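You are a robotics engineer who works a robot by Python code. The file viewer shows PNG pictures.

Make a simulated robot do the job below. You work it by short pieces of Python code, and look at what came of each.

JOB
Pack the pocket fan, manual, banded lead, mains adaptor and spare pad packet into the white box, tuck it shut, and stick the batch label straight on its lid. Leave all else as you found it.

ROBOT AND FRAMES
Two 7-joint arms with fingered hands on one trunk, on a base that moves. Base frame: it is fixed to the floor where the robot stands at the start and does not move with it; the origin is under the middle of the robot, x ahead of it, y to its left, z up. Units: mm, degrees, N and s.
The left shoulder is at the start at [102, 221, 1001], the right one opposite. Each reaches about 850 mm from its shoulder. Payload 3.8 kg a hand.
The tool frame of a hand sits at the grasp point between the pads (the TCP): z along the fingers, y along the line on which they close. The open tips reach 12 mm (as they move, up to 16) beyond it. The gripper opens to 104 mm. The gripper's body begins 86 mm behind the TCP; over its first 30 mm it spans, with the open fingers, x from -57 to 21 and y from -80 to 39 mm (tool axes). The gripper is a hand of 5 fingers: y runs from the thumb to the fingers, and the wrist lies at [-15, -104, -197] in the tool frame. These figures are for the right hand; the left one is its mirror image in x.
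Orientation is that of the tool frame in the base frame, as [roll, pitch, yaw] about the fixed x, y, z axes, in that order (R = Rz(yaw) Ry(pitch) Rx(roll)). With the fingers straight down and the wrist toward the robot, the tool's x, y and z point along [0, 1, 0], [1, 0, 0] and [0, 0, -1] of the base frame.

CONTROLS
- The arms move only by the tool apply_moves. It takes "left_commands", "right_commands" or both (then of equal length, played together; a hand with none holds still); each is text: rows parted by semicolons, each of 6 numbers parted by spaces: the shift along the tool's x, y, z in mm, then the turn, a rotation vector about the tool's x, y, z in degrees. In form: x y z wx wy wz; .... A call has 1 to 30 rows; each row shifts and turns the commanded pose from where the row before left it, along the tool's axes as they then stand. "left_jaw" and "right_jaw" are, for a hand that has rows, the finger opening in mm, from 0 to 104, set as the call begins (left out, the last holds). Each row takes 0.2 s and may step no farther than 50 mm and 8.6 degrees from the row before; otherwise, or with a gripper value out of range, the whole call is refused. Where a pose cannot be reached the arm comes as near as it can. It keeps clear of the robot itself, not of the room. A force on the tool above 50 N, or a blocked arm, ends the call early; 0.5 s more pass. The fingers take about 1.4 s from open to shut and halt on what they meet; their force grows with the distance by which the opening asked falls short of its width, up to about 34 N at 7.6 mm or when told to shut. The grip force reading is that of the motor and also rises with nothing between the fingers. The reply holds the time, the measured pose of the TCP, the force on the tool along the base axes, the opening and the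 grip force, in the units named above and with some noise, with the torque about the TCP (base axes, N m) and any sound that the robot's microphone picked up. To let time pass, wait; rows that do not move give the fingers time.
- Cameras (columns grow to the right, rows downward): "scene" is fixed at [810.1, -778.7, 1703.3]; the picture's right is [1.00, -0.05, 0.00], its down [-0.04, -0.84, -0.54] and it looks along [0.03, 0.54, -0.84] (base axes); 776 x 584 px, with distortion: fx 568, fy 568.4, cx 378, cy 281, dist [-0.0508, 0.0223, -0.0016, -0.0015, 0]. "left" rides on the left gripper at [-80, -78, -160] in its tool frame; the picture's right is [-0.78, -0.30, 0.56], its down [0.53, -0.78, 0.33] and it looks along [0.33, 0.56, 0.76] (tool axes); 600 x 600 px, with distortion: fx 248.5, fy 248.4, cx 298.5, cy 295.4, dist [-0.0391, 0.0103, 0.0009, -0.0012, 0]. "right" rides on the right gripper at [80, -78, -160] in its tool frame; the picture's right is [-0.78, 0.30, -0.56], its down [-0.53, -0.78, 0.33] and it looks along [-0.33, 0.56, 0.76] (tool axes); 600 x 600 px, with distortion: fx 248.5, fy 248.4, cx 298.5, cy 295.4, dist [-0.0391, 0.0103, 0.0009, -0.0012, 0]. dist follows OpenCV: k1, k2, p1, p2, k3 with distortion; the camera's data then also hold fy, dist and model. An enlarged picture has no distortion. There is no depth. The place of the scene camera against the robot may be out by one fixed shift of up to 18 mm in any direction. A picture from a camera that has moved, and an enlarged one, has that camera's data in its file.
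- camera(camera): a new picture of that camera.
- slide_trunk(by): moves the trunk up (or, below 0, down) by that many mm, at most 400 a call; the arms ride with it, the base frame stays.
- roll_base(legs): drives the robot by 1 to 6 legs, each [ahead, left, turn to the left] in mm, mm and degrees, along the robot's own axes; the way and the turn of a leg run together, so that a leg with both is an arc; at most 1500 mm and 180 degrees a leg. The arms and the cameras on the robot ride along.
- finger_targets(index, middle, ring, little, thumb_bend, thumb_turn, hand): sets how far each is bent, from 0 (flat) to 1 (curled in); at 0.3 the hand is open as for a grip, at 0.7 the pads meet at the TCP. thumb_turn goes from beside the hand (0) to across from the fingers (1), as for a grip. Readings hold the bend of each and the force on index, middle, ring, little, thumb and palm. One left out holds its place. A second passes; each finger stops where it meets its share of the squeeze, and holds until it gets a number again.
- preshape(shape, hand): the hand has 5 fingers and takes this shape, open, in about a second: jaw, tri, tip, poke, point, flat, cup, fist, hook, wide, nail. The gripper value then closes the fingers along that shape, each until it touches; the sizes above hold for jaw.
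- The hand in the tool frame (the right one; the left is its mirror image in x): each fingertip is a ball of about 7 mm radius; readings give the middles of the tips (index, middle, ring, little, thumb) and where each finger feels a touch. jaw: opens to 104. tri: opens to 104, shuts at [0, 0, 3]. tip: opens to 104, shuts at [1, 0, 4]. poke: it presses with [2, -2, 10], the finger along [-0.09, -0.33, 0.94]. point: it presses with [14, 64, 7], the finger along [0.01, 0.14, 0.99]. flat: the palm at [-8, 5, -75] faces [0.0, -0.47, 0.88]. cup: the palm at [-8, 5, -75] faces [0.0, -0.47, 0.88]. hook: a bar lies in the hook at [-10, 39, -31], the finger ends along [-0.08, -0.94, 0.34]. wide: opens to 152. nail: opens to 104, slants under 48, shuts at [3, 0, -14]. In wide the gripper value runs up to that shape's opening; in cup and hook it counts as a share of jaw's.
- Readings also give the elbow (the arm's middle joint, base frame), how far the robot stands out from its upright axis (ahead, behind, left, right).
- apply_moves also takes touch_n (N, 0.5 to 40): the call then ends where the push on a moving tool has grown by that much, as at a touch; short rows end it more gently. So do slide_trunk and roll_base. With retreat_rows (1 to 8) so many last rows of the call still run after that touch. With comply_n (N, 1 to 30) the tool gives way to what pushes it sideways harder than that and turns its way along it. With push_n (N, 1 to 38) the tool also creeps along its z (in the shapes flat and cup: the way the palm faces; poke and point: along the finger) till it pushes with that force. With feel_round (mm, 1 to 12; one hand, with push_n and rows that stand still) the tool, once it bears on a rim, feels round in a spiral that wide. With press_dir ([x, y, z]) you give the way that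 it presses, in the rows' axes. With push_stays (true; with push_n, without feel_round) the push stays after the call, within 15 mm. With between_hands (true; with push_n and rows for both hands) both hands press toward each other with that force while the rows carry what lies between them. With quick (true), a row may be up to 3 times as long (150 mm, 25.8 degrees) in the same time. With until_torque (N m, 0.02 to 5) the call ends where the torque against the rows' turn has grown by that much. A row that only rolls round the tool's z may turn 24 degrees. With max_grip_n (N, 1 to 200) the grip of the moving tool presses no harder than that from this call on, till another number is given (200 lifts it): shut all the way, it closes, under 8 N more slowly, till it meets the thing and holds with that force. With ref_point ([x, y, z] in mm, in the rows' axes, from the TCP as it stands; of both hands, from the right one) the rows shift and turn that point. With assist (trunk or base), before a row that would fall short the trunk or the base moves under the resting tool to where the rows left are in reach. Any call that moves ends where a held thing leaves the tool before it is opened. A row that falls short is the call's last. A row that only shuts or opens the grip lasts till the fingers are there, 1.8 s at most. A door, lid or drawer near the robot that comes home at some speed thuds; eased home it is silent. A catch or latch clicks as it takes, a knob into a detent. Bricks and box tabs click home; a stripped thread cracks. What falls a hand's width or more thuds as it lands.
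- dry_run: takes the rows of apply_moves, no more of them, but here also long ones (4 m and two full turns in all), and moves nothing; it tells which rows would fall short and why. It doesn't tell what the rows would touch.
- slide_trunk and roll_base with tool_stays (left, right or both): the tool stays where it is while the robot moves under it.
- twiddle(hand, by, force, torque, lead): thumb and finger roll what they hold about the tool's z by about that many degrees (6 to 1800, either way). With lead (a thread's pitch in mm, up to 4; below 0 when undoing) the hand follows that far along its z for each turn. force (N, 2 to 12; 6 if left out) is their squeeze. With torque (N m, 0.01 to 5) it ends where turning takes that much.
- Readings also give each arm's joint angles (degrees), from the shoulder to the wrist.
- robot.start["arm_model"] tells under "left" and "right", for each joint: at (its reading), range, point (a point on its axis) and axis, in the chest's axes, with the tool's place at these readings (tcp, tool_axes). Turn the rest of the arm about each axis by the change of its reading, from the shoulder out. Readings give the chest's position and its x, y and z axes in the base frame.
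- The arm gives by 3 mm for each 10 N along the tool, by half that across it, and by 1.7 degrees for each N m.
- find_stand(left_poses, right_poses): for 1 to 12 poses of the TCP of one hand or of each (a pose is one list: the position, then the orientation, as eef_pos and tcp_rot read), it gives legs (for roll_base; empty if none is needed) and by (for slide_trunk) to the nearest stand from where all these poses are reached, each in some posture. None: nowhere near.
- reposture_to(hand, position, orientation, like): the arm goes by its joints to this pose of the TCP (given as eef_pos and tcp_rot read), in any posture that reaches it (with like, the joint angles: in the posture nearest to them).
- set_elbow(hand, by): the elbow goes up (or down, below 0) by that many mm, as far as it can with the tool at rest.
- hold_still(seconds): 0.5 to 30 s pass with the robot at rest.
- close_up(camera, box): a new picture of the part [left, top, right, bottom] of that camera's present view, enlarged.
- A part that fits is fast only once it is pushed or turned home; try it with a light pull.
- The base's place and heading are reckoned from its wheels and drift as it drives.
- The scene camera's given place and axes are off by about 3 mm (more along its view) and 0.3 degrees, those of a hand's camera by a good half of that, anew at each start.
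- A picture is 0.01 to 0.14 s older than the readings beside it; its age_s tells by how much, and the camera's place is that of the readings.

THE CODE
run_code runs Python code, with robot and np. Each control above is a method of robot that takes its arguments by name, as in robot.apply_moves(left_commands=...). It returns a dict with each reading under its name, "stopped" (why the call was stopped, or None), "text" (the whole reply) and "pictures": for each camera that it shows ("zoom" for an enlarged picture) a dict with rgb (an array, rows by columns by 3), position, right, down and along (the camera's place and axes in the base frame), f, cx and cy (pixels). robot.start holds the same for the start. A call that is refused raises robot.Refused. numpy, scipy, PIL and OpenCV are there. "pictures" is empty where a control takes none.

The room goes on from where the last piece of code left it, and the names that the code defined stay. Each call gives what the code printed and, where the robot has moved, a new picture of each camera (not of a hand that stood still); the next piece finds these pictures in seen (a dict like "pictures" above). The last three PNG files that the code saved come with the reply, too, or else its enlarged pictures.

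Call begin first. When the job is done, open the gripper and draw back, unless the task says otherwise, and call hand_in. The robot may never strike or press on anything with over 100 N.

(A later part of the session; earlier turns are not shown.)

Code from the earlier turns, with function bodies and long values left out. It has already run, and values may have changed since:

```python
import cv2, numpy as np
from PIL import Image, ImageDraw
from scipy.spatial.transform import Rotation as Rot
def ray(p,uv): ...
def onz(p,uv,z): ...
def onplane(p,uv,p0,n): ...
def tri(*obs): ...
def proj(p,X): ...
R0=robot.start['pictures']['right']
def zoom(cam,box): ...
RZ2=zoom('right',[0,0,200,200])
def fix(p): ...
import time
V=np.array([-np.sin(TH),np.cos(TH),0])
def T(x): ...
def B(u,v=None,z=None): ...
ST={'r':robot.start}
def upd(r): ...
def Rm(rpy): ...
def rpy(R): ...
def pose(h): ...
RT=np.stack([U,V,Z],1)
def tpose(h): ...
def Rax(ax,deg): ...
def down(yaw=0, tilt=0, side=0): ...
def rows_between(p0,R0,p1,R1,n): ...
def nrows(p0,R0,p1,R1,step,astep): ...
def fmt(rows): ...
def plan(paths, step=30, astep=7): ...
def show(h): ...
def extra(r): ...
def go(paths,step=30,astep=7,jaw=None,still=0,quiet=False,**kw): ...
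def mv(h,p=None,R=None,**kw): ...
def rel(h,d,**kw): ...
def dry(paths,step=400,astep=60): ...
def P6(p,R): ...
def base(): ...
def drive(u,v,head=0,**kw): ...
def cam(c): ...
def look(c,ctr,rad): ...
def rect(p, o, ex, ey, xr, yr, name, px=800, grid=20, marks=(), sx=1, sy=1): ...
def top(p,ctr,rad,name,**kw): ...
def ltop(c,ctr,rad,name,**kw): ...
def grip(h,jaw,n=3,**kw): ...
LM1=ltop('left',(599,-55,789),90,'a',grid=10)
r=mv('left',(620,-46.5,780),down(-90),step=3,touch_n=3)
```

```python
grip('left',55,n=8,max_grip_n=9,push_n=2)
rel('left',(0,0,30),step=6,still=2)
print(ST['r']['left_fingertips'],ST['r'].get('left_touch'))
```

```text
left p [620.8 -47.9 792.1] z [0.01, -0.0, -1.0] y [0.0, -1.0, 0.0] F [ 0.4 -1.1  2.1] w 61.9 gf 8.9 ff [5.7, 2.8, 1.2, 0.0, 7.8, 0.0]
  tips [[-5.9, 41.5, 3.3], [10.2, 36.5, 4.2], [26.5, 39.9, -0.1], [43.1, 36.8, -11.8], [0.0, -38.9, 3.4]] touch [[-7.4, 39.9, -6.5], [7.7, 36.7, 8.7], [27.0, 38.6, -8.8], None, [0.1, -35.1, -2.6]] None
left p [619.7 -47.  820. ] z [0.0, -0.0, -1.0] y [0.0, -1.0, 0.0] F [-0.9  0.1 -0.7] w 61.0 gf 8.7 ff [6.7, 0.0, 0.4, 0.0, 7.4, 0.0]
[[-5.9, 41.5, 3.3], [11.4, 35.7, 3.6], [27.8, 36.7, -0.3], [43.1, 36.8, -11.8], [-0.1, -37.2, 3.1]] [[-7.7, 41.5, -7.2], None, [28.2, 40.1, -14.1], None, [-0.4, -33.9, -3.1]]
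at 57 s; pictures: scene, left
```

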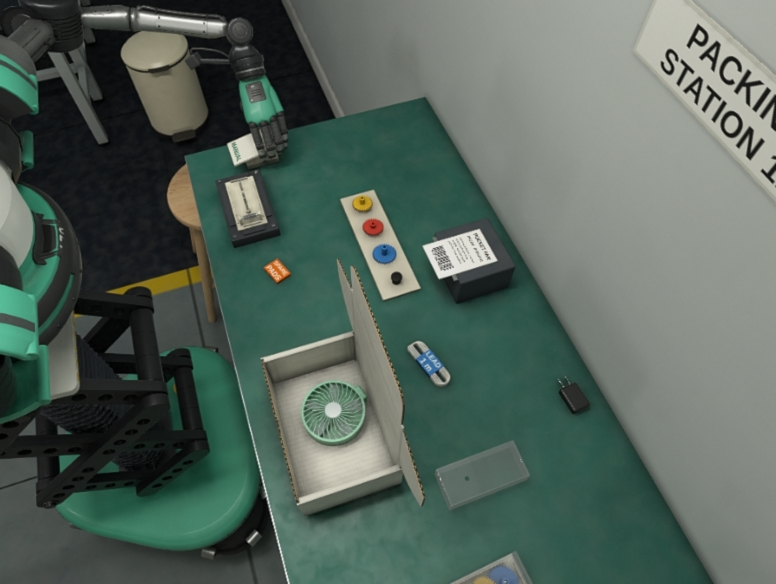

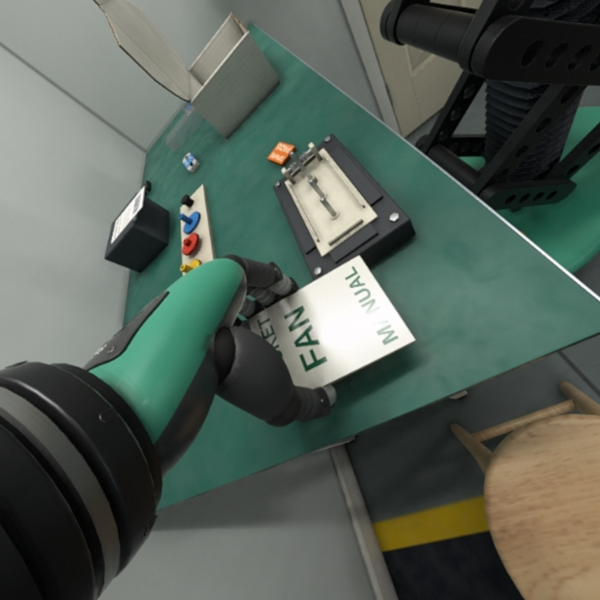

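```python
print('wall',T(onz(R0,(306,433),0)),T(onz(R0,(425,459),0)))
print('elbow',T(ST['r']['right_elbow']))
path=[((615,-47,930),down(-90)),((560,-380,940),down(-50)),((560,-600,940),down(-10)),((575,-649,930),down(0))]
dry({'left':path+[((580,-649,815),down(0))]})
```

```text
wall [  175.8 -1122.1     0. ] [   28.4 -2119.2     0. ]
elbow [  71.7 -873.1 1216.3]
every row is in reach
left fingertips at the last pose, as now bent (base frame): [[784.0, -447.0, 810.0], [774.0, -432.0, 811.0], [770.0, -416.0, 815.0], [766.0, -402.0, 827.0], [706.0, -464.0, 811.0]]
at 57 s; pictures: scene
```

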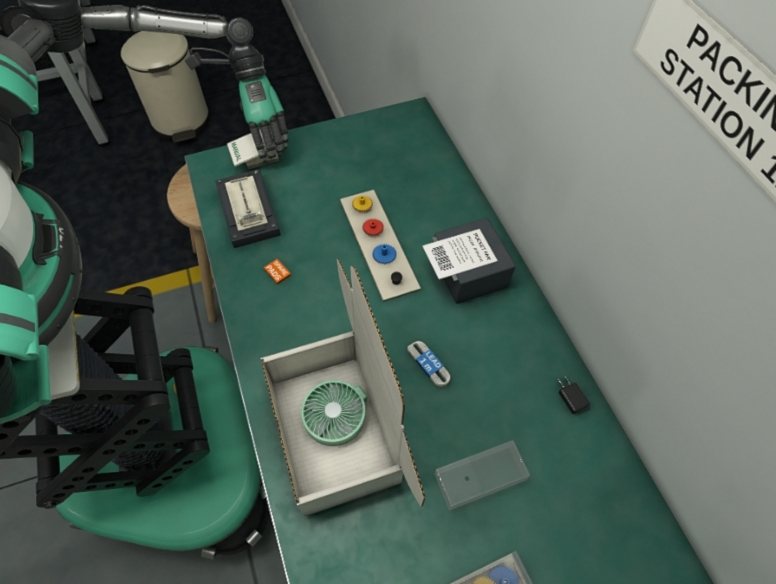

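```python
print('wall',T(onz(R0,(306,433),0)),T(onz(R0,(302,590),0)),T(onz(R0,(307,365),0)))
RC=cam('right')
print('wall',T(onz(RC,(126,489),0)),T(onz(RC,(195,390),0)))
print('table',T(onz(RC,(255,425),780)),T(onz(RC,(359,244),780)))
print(ST['r']['stands out'],base())
Image.fromarray(RC['rgb']).save('a.png')
```

```text
wall [  175.8 -1122.1     0. ] [ -397.  -1136.6     0. ] [  508.3 -1109.4     0. ]
wall [  179.7 -1123.9     0. ] [  558.9 -1110.6     0. ]
table [  451.2 -1097.5   780. ] [ 1022.5 -1117.5   780. ]
[514.0, 372.0, 551.0, 660.0] (array([ 168. , -401.7]), -0.1999999999999993)
at 57 s; pictures: a.png
```

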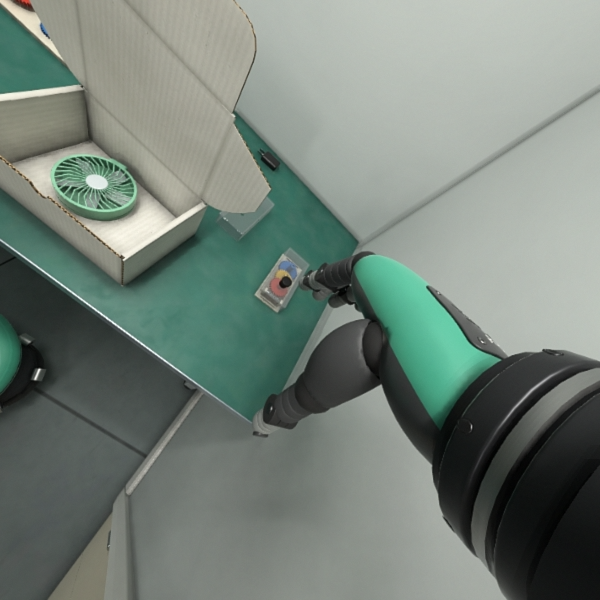

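```python
go({'left':path},step=22,astep=5)
print(ST['r'].get('left_touch'),ST['r']['left_joint angles'])
RC=look('right',(580,-660,880),170);Image.fromarray(RC['rgb']).save('a.png')
SC=look('scene',(580,-660,880),170);Image.fromarray(SC['rgb']).save('b.png')
```

```text
left p [ 575.3 -648.5  927.5] z [0.0, 0.01, -1.0] y [1.0, -0.0, 0.0] F [ 0.7 -0.6 -0.6] w 60.8 gf 8.9 ff [6.9, 0.0, 0.7, 0.0, 8.0, 0.1]
[[-7.3, 40.7, -8.2], None, [27.2, 39.6, -15.6], None, [-0.5, -34.5, -3.4]] [91.4, -18.7, -89.7, 78.4, 46.6, -95.6, 94.9]
at 65 s; pictures: scene, left, a.png, b.png
```

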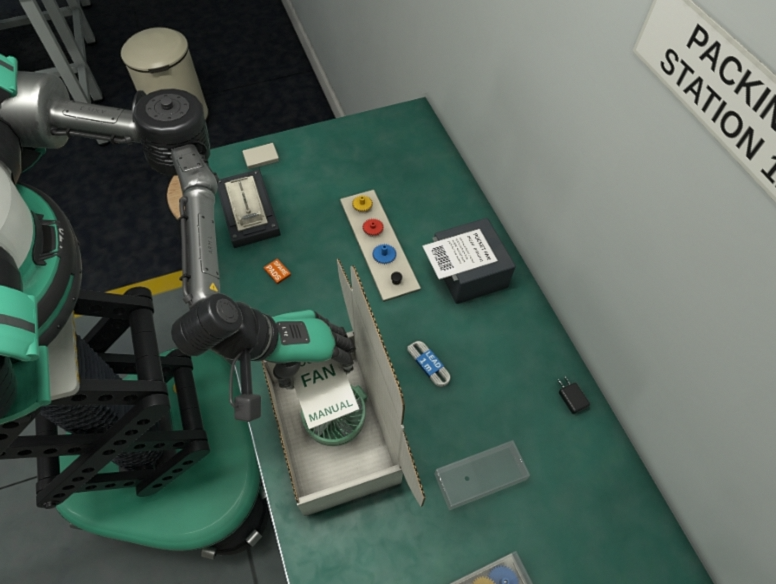

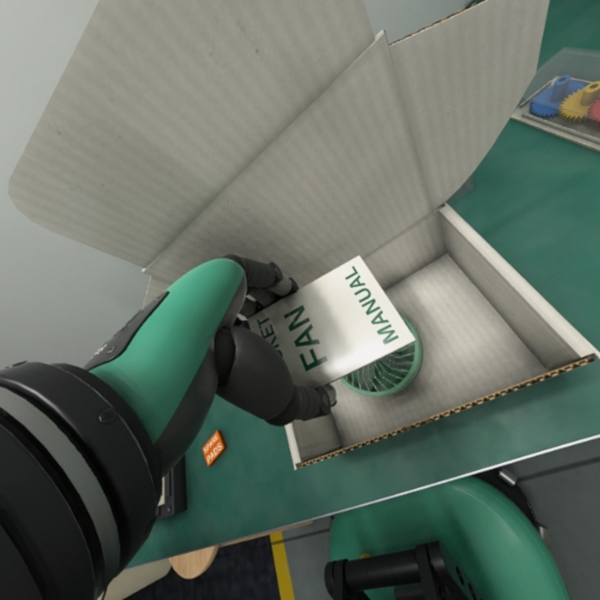

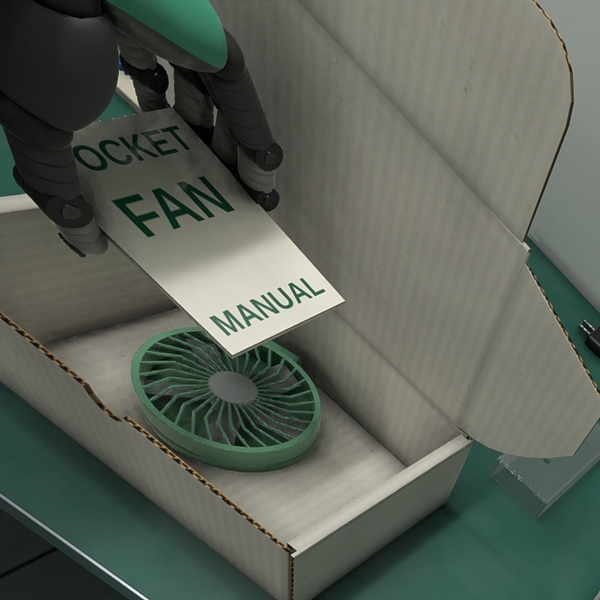

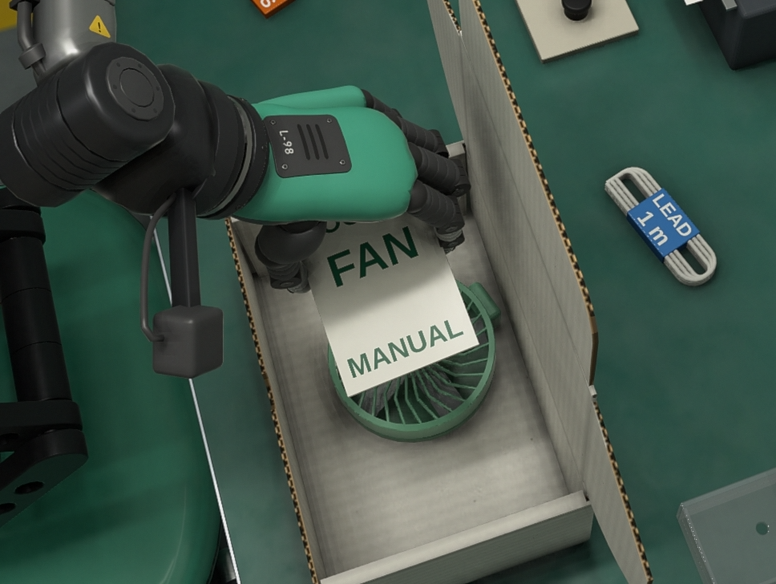

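```python
mv('left',(579,-651,835),down(0),step=5,touch_n=3)
if not ST['r']['stopped']: mv('left',(579,-651,805),down(0),step=3,touch_n=2)
print(ST['r'].get('left_touch'))
RC=look('right',(580,-660,850),140);Image.fromarray(RC['rgb']).save('a.png')
```

```text
left p [ 578.5 -651.4  835.5] z [-0.01, -0.01, -1.0] y [1.0, -0.0, -0.01] F [-0.2  0.1 -0.4] w 60.8 gf 8.5 ff [6.9, 0.0, 0.6, 0.0, 7.9, 0.1]
STOPPED stopped in row 7 (left hand): the force on the tool changed by as much as was asked; the commanded pose now lies on the row's line, as far along as the tool got
left p [ 578.5 -653.2  822.3] z [-0.0, -0.01, -1.0] y [1.0, -0.0, -0.0] F [ 0.  -0.9  0.2] w 61.5 gf 8.7 ff [7.7, 0.0, 0.8, 0.0, 7.5, 0.0]
[[-7.5, 42.2, -4.4], None, [27.9, 40.2, -16.1], None, [-1.2, -33.9, -3.6]]
at 71 s; pictures: scene, left, a.png
```

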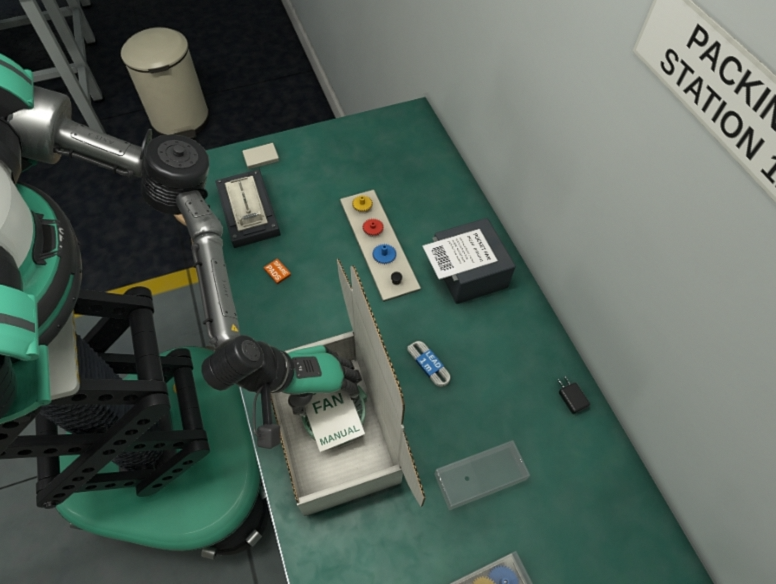

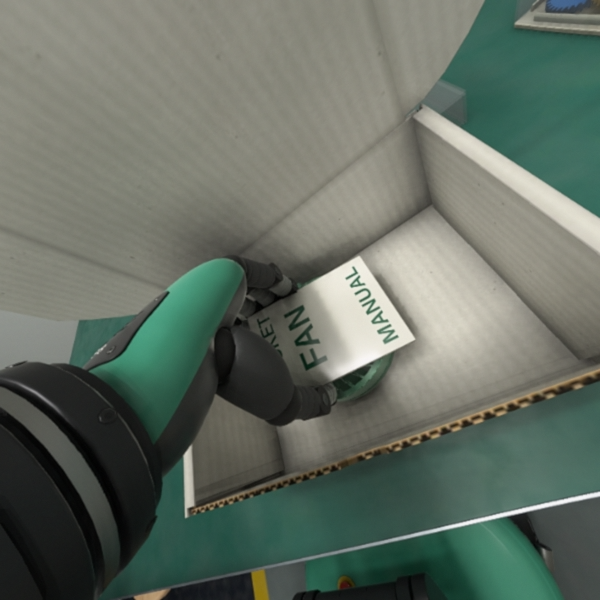

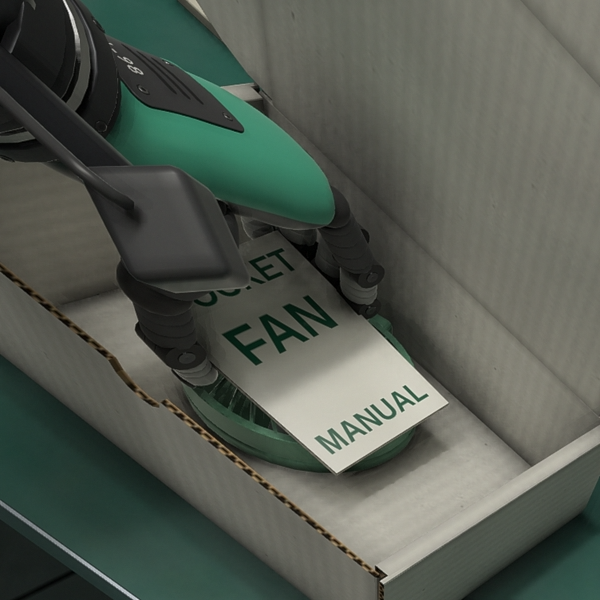

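```python
rel('left',(0,0,0.5),jaw=72,still=2)
grip('left',86,n=3)
go({'left':[((578,-653,850),down(0)),((572,-653,940),down(0))]},step=15)
LB3=ltop('left',(571,-691,812),130,'a')
```

```text
left p [ 578.4 -653.1  822.7] z [-0.0, -0.01, -1.0] y [1.0, -0.0, -0.0] F [-1.   0.2  0.3] w 71.2 gf 0.1 ff [0.3, 0.0, 0.0, 0.2, 0.3, 0.0]
left p [ 579.8 -653.1  823. ] z [-0.0, -0.01, -1.0] y [1.0, -0.0, -0.0] F [-0.8  0.9  0. ] w 85.7 gf 0.0 ff [0.0, 0.3, 0.1, 0.1, 0.1, 0.1]
  tips [[-6.9, 49.8, 4.4], [10.6, 50.0, 4.0], [28.7, 50.2, -0.6], [41.9, 48.8, -14.2], [-0.6, -51.5, 3.0]] touch [None, [9.5, 50.9, 12.4], None, None, None] None
left p [ 570.8 -652.1  939.3] z [0.0, 0.0, -1.0] y [1.0, -0.0, 0.0] F [ 0.4 -0.5 -0.6] w 85.8 gf 0.0 ff [0.0, 0.1, 0.1, 0.0, 0.0, 0.0]
at 76 s; pictures: scene, left, a.png
```

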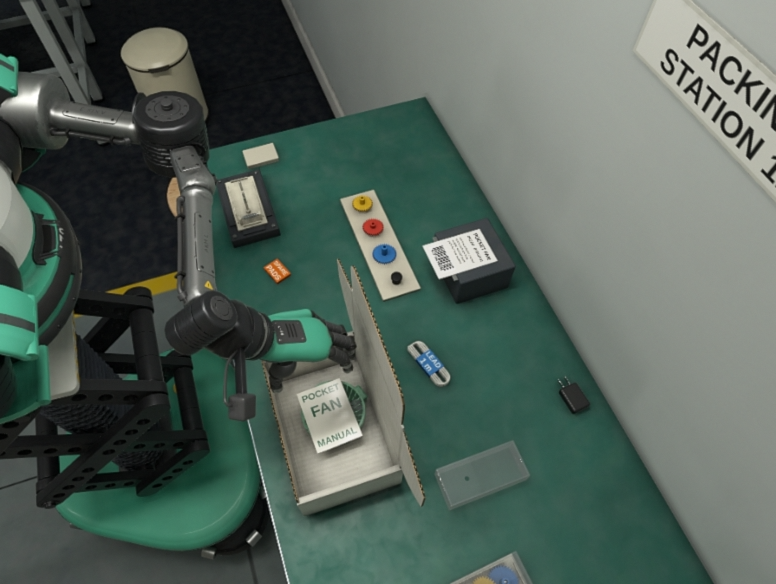

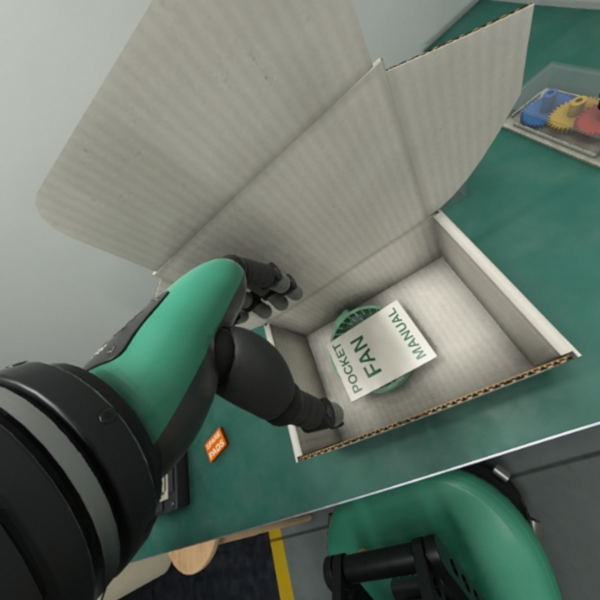

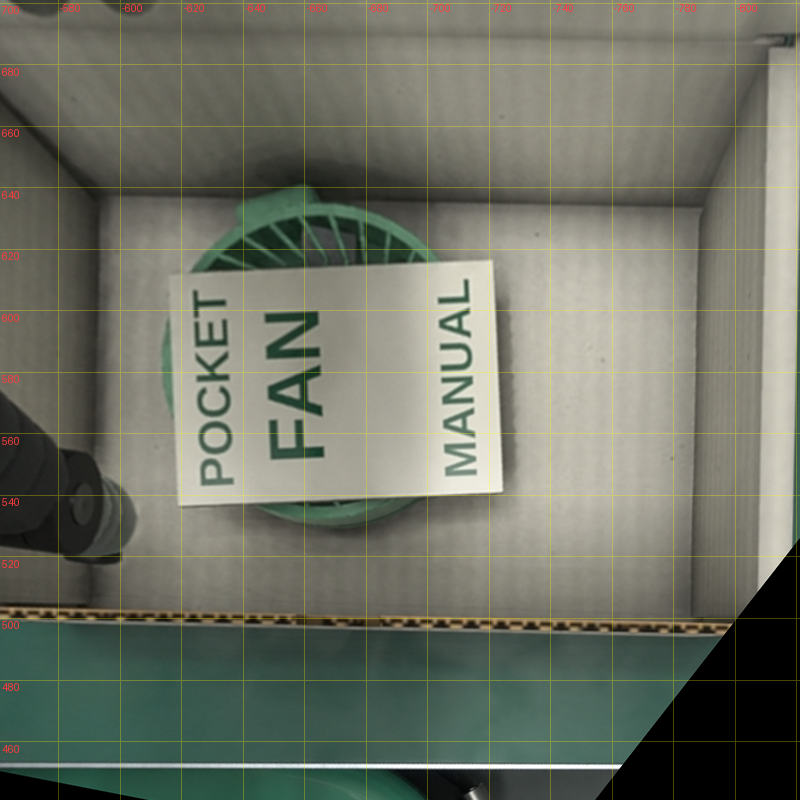

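```python
go({'left':[((560,-600,950),down(-20)),((560,-380,960),down(-60)),((600,-200,950),down(-100))]},step=35)
LT=cam('left');ST_=cam('scene')
z1=look('scene',(270,-400,600),350);Image.fromarray(z1['rgb']).save('a.png')
```

```text
left p [ 600.8 -199.4  951.6] z [0.01, -0.01, -1.0] y [-0.18, -0.98, 0.01] F [0.5 0.6 0.3] w 85.8 gf 0.1 ff [0.0, 0.0, 0.1, 0.1, 0.0, 0.0]
at 80 s; pictures: scene, left, a.png
```

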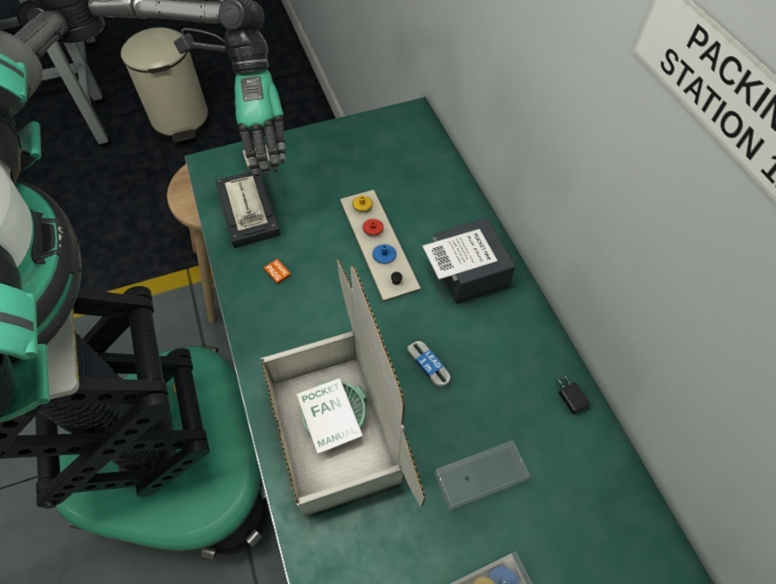

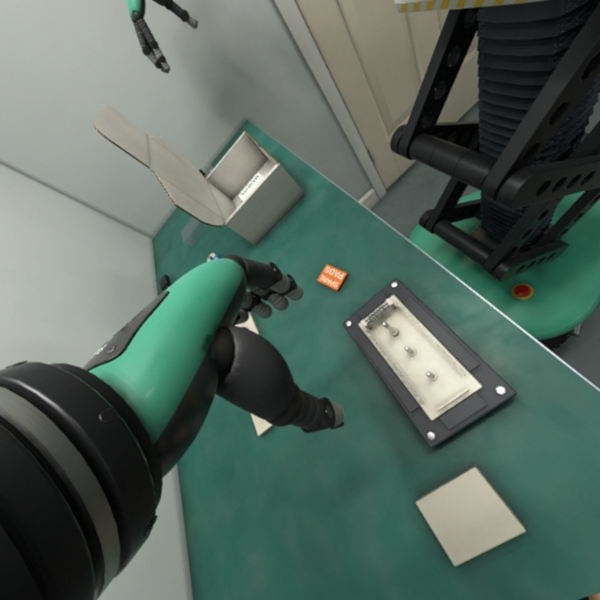

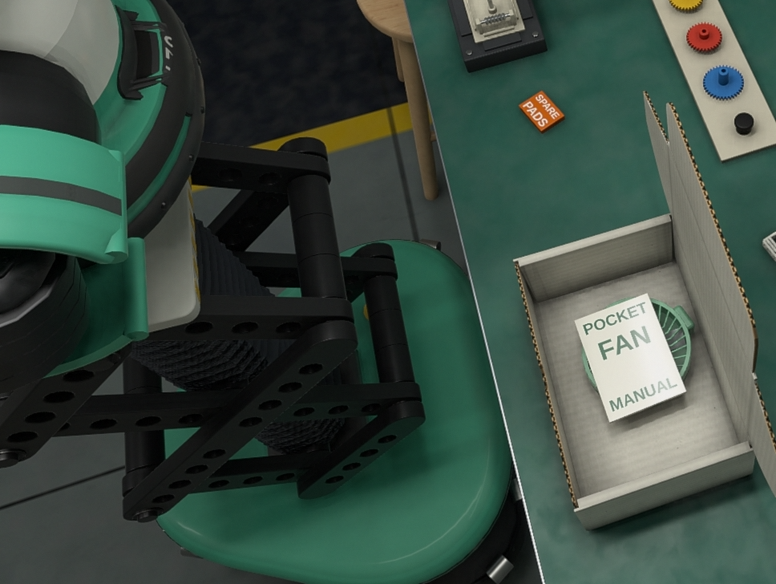

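```python
x,res=tri((z1,(338,325)),(LT,(402,140)));print('upper pivot R',T(x),res)
x,res=tri((z1,(305,150)),(LT,(515,188)));print('upper pivot L',T(x),res)
x,res=tri((z1,(405,405)),(LT,(430,220)));print('lower pivot R',T(x),res)
AM=robot.start['arm_model']
def chest(r=None):
    r=r or ST['r'];return RT.T@np.array(r['chest position']),RT.T@np.array(r['chest axes']).T
def fk(h,q,C=None):
    m=AM[h];cp,cR=C or chest()
    R=np.eye(3);t=np.zeros(3);pts=[]
    for i in range(7):
        p=np.array(m['point'][i]);a=np.array(m['axis'][i]);pts.append(R@p+t)
        Ri=Rax(a,q[i]-m['at'][i]);t=t+R@(p-Ri@p);R=R@Ri
    tcp=R@np.array(m['tcp'])+t;Rt=R@np.array(m['tool_axes']).T
    return cR@tcp+cp,cR@Rt,np.array(pts)@cR.T+cp
for h in('left','right'):
    p,R,pts=fk(h,ST['r'][h+'_joint angles']);print(p,tpose(h)[0],np.abs(R-tpose(h)[1]).max().round(3),pts[3],T(ST['r'][h+'_elbow']),pts[1])
```

```text
upper pivot R [ 299.5 -516.5  737.7] [0.3, 0.3]
upper pivot L [ 295.3 -285.6  735. ] [2.2, 2.2]
lower pivot R [ 292.7 -514.3  451.3] [0.5, 0.5]
[ 600.9 -200.4  951. ] [ 600.8 -199.4  951.6] 0.002 [ 354.3   75.1 1123.6] [ 351.7   75.5 1123.3] [ 217.3 -182.8 1153.6]
[ 470.7 -978.4 1039.9] [ 470.4 -978.3 1040.2] 0.001 [  72.4 -873.2 1216.4] [  72.2 -874.6 1217.4] [ 215.9 -625.  1153.8]
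at 80 s; pictures: none, as the robot has not moved
```

```python
from scipy.optimize import least_squares
from matplotlib.path import Path as MPath
```

```text
Traceback (most recent call last):
  File "code27", line 3, in <module>
    from matplotlib.path import Path as MPath
ModuleNotFoundError: No module named 'matplotlib'
at 80 s; pictures: none, as the robot has not moved
```

```python
from scipy.optimize import least_squares
def lidpts(u0=655,vc=-683,lean=0.03):
    P=[]
    for v in np.arange(-190,191,10):
        a=abs(v)
        zt=1095 if a<=100 else 1020-(a-105)*0.45
        zb=780 if a<=118 else 870+((a-105)/85)**2*70
        for z in np.arange(zb,zt+1,10): P.append((u0+max(0,z-870)*lean,vc+v,z))
        P.append((u0+(zt-870)*lean,vc+v,zt))
    return np.array(P)
LID=lidpts()
def segd(P,a,b):
    d=b-a;t=np.clip((P-a)@d/max(d@d,1e-9),0,1);return np.linalg.norm(P-a-t[:,None]*d,axis=1).min()
def caps(h,q,C=None):
    p,R,pts=fk(h,q,C);s=1 if h=='right' else -1
    camp=p+R@np.array([80*s,-78,-160]);palm=p+R@np.array([-17*s,-15,-95])
    return {'upper':(pts[1],pts[3],55),'fore':(pts[3],pts[5],42),'wrist':(pts[5],palm,48),'cam':(camp,camp,28),'stalk':(camp,p+R@np.array([0,-70,-160]),15)}
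def clear(h,q,C=None,P=None):
    P=LID if P is None else P
    c=caps(h,q,C);o={k:int(segd(P,a,b)-r) for k,(a,b,r) in c.items()}
    o['wallR']=int(min(min(a[1],b[1])-r for a,b,r in c.values())+1115)
    o['table']=int(min(min(a[2],b[2])-r for a,b,r in c.values())-780)
    return o
def ik(h,p,R,q0,C=None,w=0.02):
    rg=np.array(AM[h]['range']);q0=np.clip(np.array(q0,float),rg[:,0]+2,rg[:,1]-2)
    def f(q):
        pp,RR,_=fk(h,q,C);return np.r_[pp-p,Rot.from_matrix(R.T@RR).as_rotvec()*300,(q-q0)*w]
    s=least_squares(f,q0,bounds=(rg[:,0]+1,rg[:,1]-1),max_nfev=60)
    return s.x,np.linalg.norm(s.fun[:6])
def chest_at(u,v,head=0,lev=130):
    x=np.interp(lev,[-100,0,130,356],[105,63.5,10.6,-30]);z=np.interp(lev,[-100,0,130,356],[900,1014,1157,1390]);pt=np.interp(lev,[-100,0,130,356],[28,18.9,7.8,0])
    Rz=Rax([0,0,1],head);return np.array([u,v,0])+Rz@np.array([x,0,z]),Rz@Rax([0,1,0],pt)
def explore(h,p,R,C,n=8,P=None):
    rng=np.random.default_rng(0);out=[]
    for i in range(n):
        q0=np.array([60,40,-30,70,60,-80,0.])+rng.normal(size=7)*[30,35,50,10,50,10,50]
        q,e=ik(h,np.array(p,float),R,q0,C)
        if e<2: out.append((min(clear(h,q,C,P).values()),q))
    out.sort(key=lambda t:-t[0])
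    if not out: print('  none');return
    for m,q in (out[0],out[-1]): print('  ',m,q.round(0),'elbow',fk(h,q,C)[2][3].round(0),clear(h,q,C,P))
    return out[0][1]
t=time.time()
C=chest_at(265,-480)
for side in(0,10,-10):
    R=down(-76.5,0,side);print('lead side',side,R[:,2].round(2).tolist());explore('left',(768,-641,792),R,C,n=5)
print(time.time()-t)
```

```text
lead side 0 [0.0, 0.0, -1.0]
   -13 [ 52.  -4. -51.  68.  49. -67. -30.] elbow [ 530. -300.  957.] {'upper': 175, 'fore': 0, 'wrist': 51, 'cam': -13, 'stalk': 0, 'wallR': 444, 'table': 59}
   -13 [ 64.   3. -69.  68.  65. -57. -22.] elbow [ 564. -270.  996.] {'upper': 187, 'fore': 13, 'wrist': 51, 'cam': -13, 'stalk': 0, 'wallR': 444, 'table': 59}
lead side 10 [0.17, 0.04, -0.98]
   -15 [ 69.   7. -81.  76.  58. -50. -11.] elbow [ 574. -252. 1015.] {'upper': 202, 'fore': -4, 'wrist': 18, 'cam': -15, 'stalk': -9, 'wallR': 440, 'table': 60}
   -21 [ 49.  -1. -54.  76.  39. -64. -27.] elbow [ 521. -289.  945.] {'upper': 190, 'fore': -21, 'wrist': 18, 'cam': -15, 'stalk': -9, 'wallR': 440, 'table': 60}
lead side -10 [-0.17, -0.04, -0.98]
   14 [ 67.   0. -70.  57.  80. -59. -29.] elbow [ 571. -285. 1011.] {'upper': 172, 'fore': 33, 'wrist': 84, 'cam': 14, 'stalk': 27, 'wallR': 448, 'table': 54}
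   12 [ 53. -10. -41.  57.  52. -73. -36.] elbow [ 532. -326.  966.] {'upper': 154, 'fore': 12, 'wrist': 84, 'cam': 14, 'stalk': 27, 'wallR': 448, 'table': 54}
1.52656888961792
at 80 s; pictures: none, as the robot has not moved
```

```python
for lev in (130,230):
  for v in (-520,-580):
    C=chest_at(270,v,0,lev)
    for yaw,tl in((0,0),(15,10),(20,0)):
        print('right',lev,v,yaw,tl);explore('right',(972,-786,795),down(yaw,tl),C,n=4)
for lev in (0,100):
  for v,hd in ((-520,0),(-560,-20)):
    C=chest_at(265,v,hd,lev)
    for yaw,tl,sd in((-25,0,0),(-20,10,-20),(-40,15,0)):
        print('left',lev,v,yaw,tl,sd);explore('left',(972,-786,795),down(yaw,tl,sd),C,n=3)
```

```text
right 130 -520 0 0
   -2 [ 73.  35. -73.  57.  56. -47.  28.] elbow [ 555. -886. 1053.] {'upper': 70, 'fore': -2, 'wrist': 160, 'cam': 208, 'stalk': 221, 'wallR': 174, 'table': 62}
   -37 [ 53.  18. -19.  57.  22. -61.   6.] elbow [ 539. -821.  974.] {'upper': 63, 'fore': -37, 'wrist': 160, 'cam': 208, 'stalk': 221, 'wallR': 239, 'table': 62}
right 130 -520 15 10
   -11 [ 68.  41. -69.  62.  65. -33.   7.] elbow [ 531. -912. 1041.] {'upper': 91, 'fore': -11, 'wrist': 137, 'cam': 165, 'stalk': 178, 'wallR': 147, 'table': 57}
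   -40 [ 49.  27. -26.  62.  44. -48. -10.] elbow [ 515. -863.  970.] {'upper': 87, 'fore': -40, 'wrist': 137, 'cam': 165, 'stalk': 178, 'wallR': 196, 'table': 57}
right 130 -520 20 0
   1 [ 73.  34. -69.  49.  76. -45. -10.] elbow [ 558. -880. 1051.] {'upper': 65, 'fore': 1, 'wrist': 172, 'cam': 185, 'stalk': 198, 'wallR': 180, 'table': 62}
   -37 [ 58.  21. -22.  49.  42. -59. -21.] elbow [ 550. -833.  994.] {'upper': 53, 'fore': -37, 'wrist': 172, 'cam': 185, 'stalk': 198, 'wallR': 227, 'table': 61}
right 130 -580 0 0
   5 [ 73.  30. -74.  58.  49. -50.  36.] elbow [ 566. -922. 1048.] {'upper': 68, 'fore': 5, 'wrist': 160, 'cam': 208, 'stalk': 221, 'wallR': 138, 'table': 62}
   -37 [ 53.  13. -23.  58.  17. -62.  13.] elbow [ 544. -857.  970.] {'upper': 59, 'fore': -37, 'wrist': 160, 'cam': 208, 'stalk': 221, 'wallR': 203, 'table': 62}
right 130 -580 15 10
   -2 [ 67.  36. -69.  65.  54. -36.  19.] elbow [ 541. -952. 1032.] {'upper': 94, 'fore': -2, 'wrist': 137, 'cam': 165, 'stalk': 178, 'wallR': 108, 'table': 57}
   -37 [ 45.  14. -14.  65.  27. -53. -10.] elbow [ 517. -865.  943.] {'upper': 85, 'fore': -37, 'wrist': 137, 'cam': 165, 'stalk': 178, 'wallR': 195, 'table': 57}
right 130 -580 20 0
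   12 [ 73.  30. -71.  52.  69. -45.   1.] elbow [ 567. -923. 1049.] {'upper': 69, 'fore': 12, 'wrist': 172, 'cam': 185, 'stalk': 198, 'wallR': 137, 'table': 62}
   -38 [ 58.  18. -28.  52.  39. -59. -12.] elbow [ 552. -876.  989.] {'upper': 51, 'fore': -38, 'wrist': 172, 'cam': 185, 'stalk': 198, 'wallR': 183, 'table': 62}
right 230 -520 0 0
  none
right 230 -520 15 10
   -3 [ 60.  19. -60.  23.  88. -24. -35.] elbow [ 546. -813. 1111.] {'upper': 65, 'fore': -3, 'wrist': 137, 'cam': 165, 'stalk': 178, 'wallR': 231, 'table': 57}
   -15 [ 55.  11. -12.  23.  48. -31. -42.] elbow [ 542. -793. 1096.] {'upper': 65, 'fore': -15, 'wrist': 137, 'cam': 165, 'stalk': 178, 'wallR': 231, 'table': 58}
right 230 -520 20 0
  none
right 230 -580 0 0
   -23 [ 64.   2. -23.  12.  20. -33.   4.] elbow [ 567. -802. 1131.] {'upper': 48, 'fore': -23, 'wrist': 159, 'cam': 206, 'stalk': 219, 'wallR': 258, 'table': 62}
   -23 [ 64.   3. -35.  11.  30. -32.   6.] elbow [ 568. -801. 1132.] {'upper': 47, 'fore': -23, 'wrist': 159, 'cam': 206, 'stalk': 219, 'wallR': 258, 'table': 62}
right 230 -580 15 10
   14 [ 61.  19. -71.  31.  75. -20.  -9.] elbow [ 546. -869. 1110.] {'upper': 89, 'fore': 14, 'wrist': 137, 'cam': 165, 'stalk': 178, 'wallR': 191, 'table': 57}
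   -10 [ 51.   9. -19.  31.  39. -31. -25.] elbow [ 532. -836. 1079.] {'upper': 84, 'fore': -10, 'wrist': 137, 'cam': 165, 'stalk': 178, 'wallR': 223, 'table': 57}
right 230 -580 20 0
  none
left 0 -520 -25 0 0
  none
left 0 -520 -20 10 -20
  none
left 0 -520 -40 15 0
  none
left 0 -560 -25 0 0
   2 [ 97.  13. -70.  61.  47. -71.  42.] elbow [ 718. -447.  950.] {'upper': 2, 'fore': 34, 'wrist': 177, 'cam': 181, 'stalk': 194, 'wallR': 261, 'table': 62}
   -17 [ 82.   3. -39.  61.  21. -80.  28.] elbow [ 689. -484.  889.] {'upper': -17, 'fore': 6, 'wrist': 177, 'cam': 181, 'stalk': 194, 'wallR': 261, 'table': 53}
left 0 -560 -20 10 -20
   46 [ 81.  23. -55.  78.  39. -58.  51.] elbow [ 705. -389.  886.] {'upper': 53, 'fore': 61, 'wrist': 168, 'cam': 178, 'stalk': 191, 'wallR': 318, 'table': 46}
   0 [ 69.  11. -33.  78.  26. -66.  38.] elbow [ 674. -431.  835.] {'upper': 48, 'fore': 41, 'wrist': 168, 'cam': 178, 'stalk': 191, 'wallR': 318, 'table': 0}
left 0 -560 -40 15 0
   49 [ 85.  23. -62.  78.  39. -56.  32.] elbow [ 712. -391.  903.] {'upper': 49, 'fore': 58, 'wrist': 159, 'cam': 146, 'stalk': 159, 'wallR': 314, 'table': 54}
   13 [ 72.  13. -40.  78.  27. -64.  18.] elbow [ 683. -426.  848.] {'upper': 43, 'fore': 41, 'wrist': 159, 'cam': 146, 'stalk': 159, 'wallR': 314, 'table': 13}
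left 100 -520 -25 0 0
  none
left 100 -520 -20 10 -20
  none
left 100 -520 -40 15 0
  none
left 100 -560 -25 0 0
   2 [ 86.   0. -81.  31.  55. -49.  34.] elbow [ 655. -497. 1047.] {'upper': 2, 'fore': 4, 'wrist': 177, 'cam': 181, 'stalk': 194, 'wallR': 261, 'table': 62}
   -33 [ 74.  -7. -34.  31.  15. -56.  22.] elbow [ 634. -515. 1013.] {'upper': -23, 'fore': -33, 'wrist': 176, 'cam': 181, 'stalk': 194, 'wallR': 261, 'table': 62}
left 100 -560 -20 10 -20
   8 [ 71.  15. -63.  54.  41. -38.  46.] elbow [ 658. -417.  987.] {'upper': 21, 'fore': 8, 'wrist': 168, 'cam': 178, 'stalk': 191, 'wallR': 318, 'table': 46}
   -28 [ 60.   5. -33.  54.  25. -46.  29.] elbow [ 625. -448.  946.] {'upper': 0, 'fore': -28, 'wrist': 168, 'cam': 178, 'stalk': 191, 'wallR': 318, 'table': 46}
left 100 -560 -40 15 0
   8 [ 74.  15. -70.  54.  40. -37.  28.] elbow [ 663. -420.  999.] {'upper': 20, 'fore': 8, 'wrist': 159, 'cam': 146, 'stalk': 159, 'wallR': 314, 'table': 54}
   -25 [ 62.   6. -41.  54.  26. -44.  11.] elbow [ 632. -445.  954.] {'upper': 0, 'fore': -25, 'wrist': 159, 'cam': 146, 'stalk': 159, 'wallR': 314, 'table': 54}
at 80 s; pictures: none, as the robot has not moved
```

```python
def state():
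    r=ST['r'];print('base',base(),'trunk',r['trunk travel left (down, up)'],'out',r['stands out'])
    for h in('left','right'): print(' ',h,r[h+'_joint angles'],'elbow',T(r[h+'_elbow']),clear(h,r[h+'_joint angles']))
mv('right',(500,-940,1040),down(10))
mv('left',(620,-200,960),down(-76.5))
drive(262,-470,0,tool_stays='right')
show('left');show('right');state()
```

```text
right p [ 500.2 -940.9 1040.4] z [-0.0, 0.0, -1.0] y [0.99, 0.17, -0.0] F [-1.  -0.2  0.4] w 103.6 gf 0.1 ff [0.0, 0.1, 0.1, 0.0, 0.0, 0.0]
left p [ 619.5 -199.9  961.1] z [-0.01, 0.0, -1.0] y [0.24, -0.97, -0.01] F [-0.4 -0.1 -0.7] w 85.8 gf 0.2 ff [0.0, 0.0, 0.0, 0.1, 0.1, 0.0]
base (array([ 255. , -473.5]), -0.40000000000000213) None
left p [ 712.4 -267.7  960.1] z [-0.01, 0.0, -1.0] y [0.23, -0.97, -0.0] F [-0.4  0.2 -1.6] w 85.8 gf 0.0 ff [0.0, 0.1, 0.0, 0.0, 0.0, 0.0]
right p [ 496.  -942.1 1040.4] z [-0.0, 0.0, -1.0] y [0.99, 0.17, -0.0] F [-0.3  0.6  0.1] w 103.6 gf 0.0 ff [0.0, 0.1, 0.0, 0.0, 0.0, 0.0]
base (array([ 255. , -473.5]), -0.40000000000000213) trunk [-230.0, 227.0] out [517.0, 355.0, 559.0, 550.0]
  left [85.2, 71.7, -74.6, 110.4, 111.7, -66.4, -42.3] elbow [ 432.4   19.1 1132.7] {'upper': 402, 'fore': 335, 'wrist': 215, 'cam': 290, 'stalk': 303, 'wallR': 809, 'table': 227}
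  right [86.7, 147.1, -69.8, 132.6, 121.8, -60.0, -26.0] elbow [  82.4 -873.6 1206.3] {'upper': 303, 'fore': 313, 'wrist': 198, 'cam': 263, 'stalk': 276, 'wallR': 94, 'table': 306}
at 85 s; pictures: scene, right, left
```

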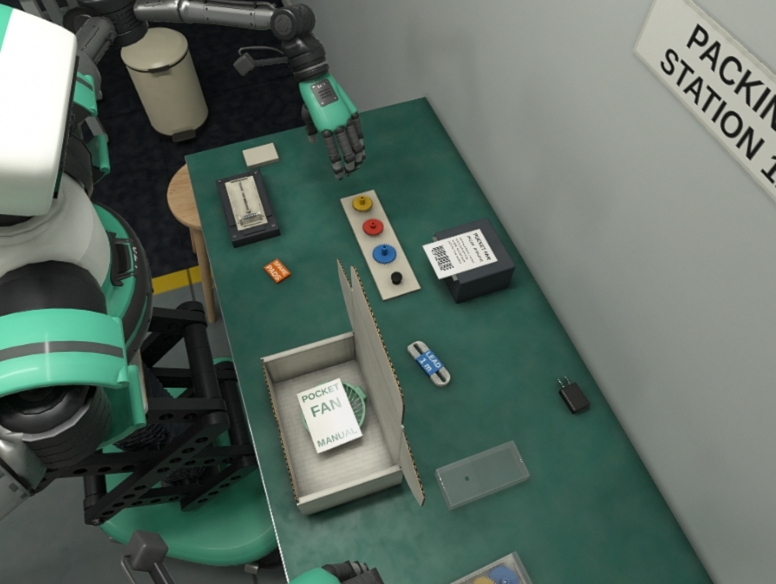

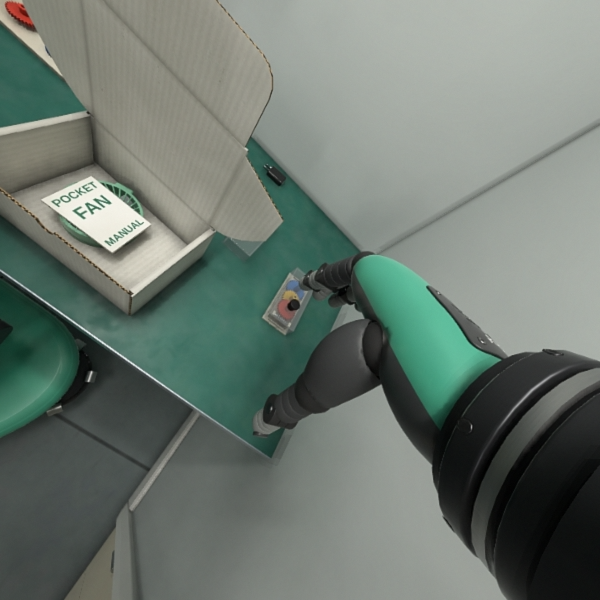

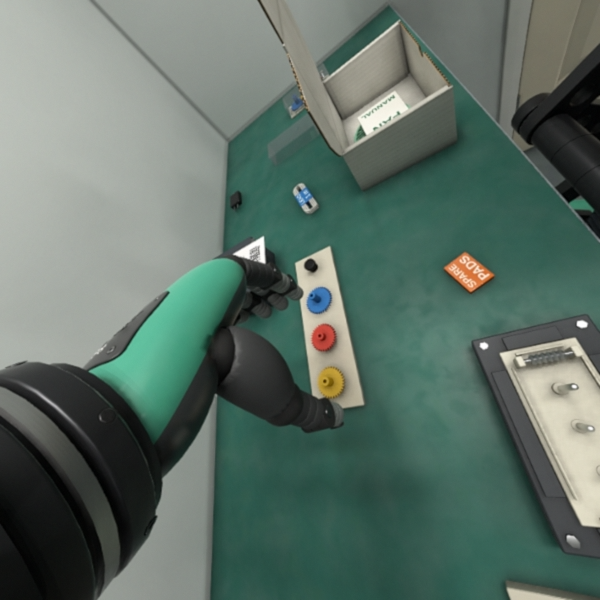

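```python
RL=down(-76.5,0,-12)
mv('left',(765,-400,940),RL)
state()
mv('left',(765,-530,910),RL,step=20)
state()
LL1=ltop('left',(768,-641,790),70,'a',grid=10)
Image.fromarray(LL1['rgb']).save('b.png')
SL1=ltop('scene',(768,-641,790),70,'c',grid=10)
```

```text
left p [ 765.9 -400.7  940.7] z [-0.2, -0.04, -0.98] y [0.23, -0.97, -0.01] F [ 0.1 -0.1  0.7] w 85.8 gf 0.0 ff [0.0, 0.0, 0.0, 0.0, 0.0, 0.0]
base (array([ 254.9, -473.5]), -0.40000000000000213) trunk [-230.0, 227.0] out [586.0, 355.0, 471.0, 550.0]
  left [86.6, 42.7, -77.7, 88.7, 110.7, -68.7, -32.0] elbow [ 542.7  -76.9 1110.8] {'upper': 373, 'fore': 247, 'wrist': 139, 'cam': 182, 'stalk': 195, 'wallR': 688, 'table': 202}
  right [86.7, 147.2, -69.6, 132.5, 122.0, -60.1, -26.0] elbow [  84.4 -877.1 1205.3] {'upper': 301, 'fore': 313, 'wrist': 198, 'cam': 262, 'stalk': 275, 'wallR': 92, 'table': 306}
left p [ 764.4 -530.1  910. ] z [-0.21, -0.05, -0.98] y [0.23, -0.97, -0.0] F [-0.4  0.1  0.3] w 85.8 gf 0.1 ff [0.0, 0.1, 0.0, 0.0, 0.0, 0.0]
base (array([ 254.9, -473.5]), -0.40000000000000213) trunk [-230.0, 227.0] out [587.0, 355.0, 383.0, 551.0]
  left [86.5, 23.9, -82.6, 80.0, 104.8, -60.7, -23.5] elbow [ 585.6 -160.6 1098.3] {'upper': 302, 'fore': 151, 'wrist': 90, 'cam': 84, 'stalk': 97, 'wallR': 558, 'table': 170}
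  right [86.7, 147.2, -69.6, 132.5, 122.0, -60.1, -26.0] elbow [  84.7 -875.1 1204.1] {'upper': 300, 'fore': 313, 'wrist': 198, 'cam': 262, 'stalk': 275, 'wallR': 92, 'table': 305}
at 88 s; pictures: scene, left, a.png, b.png, c.png
```

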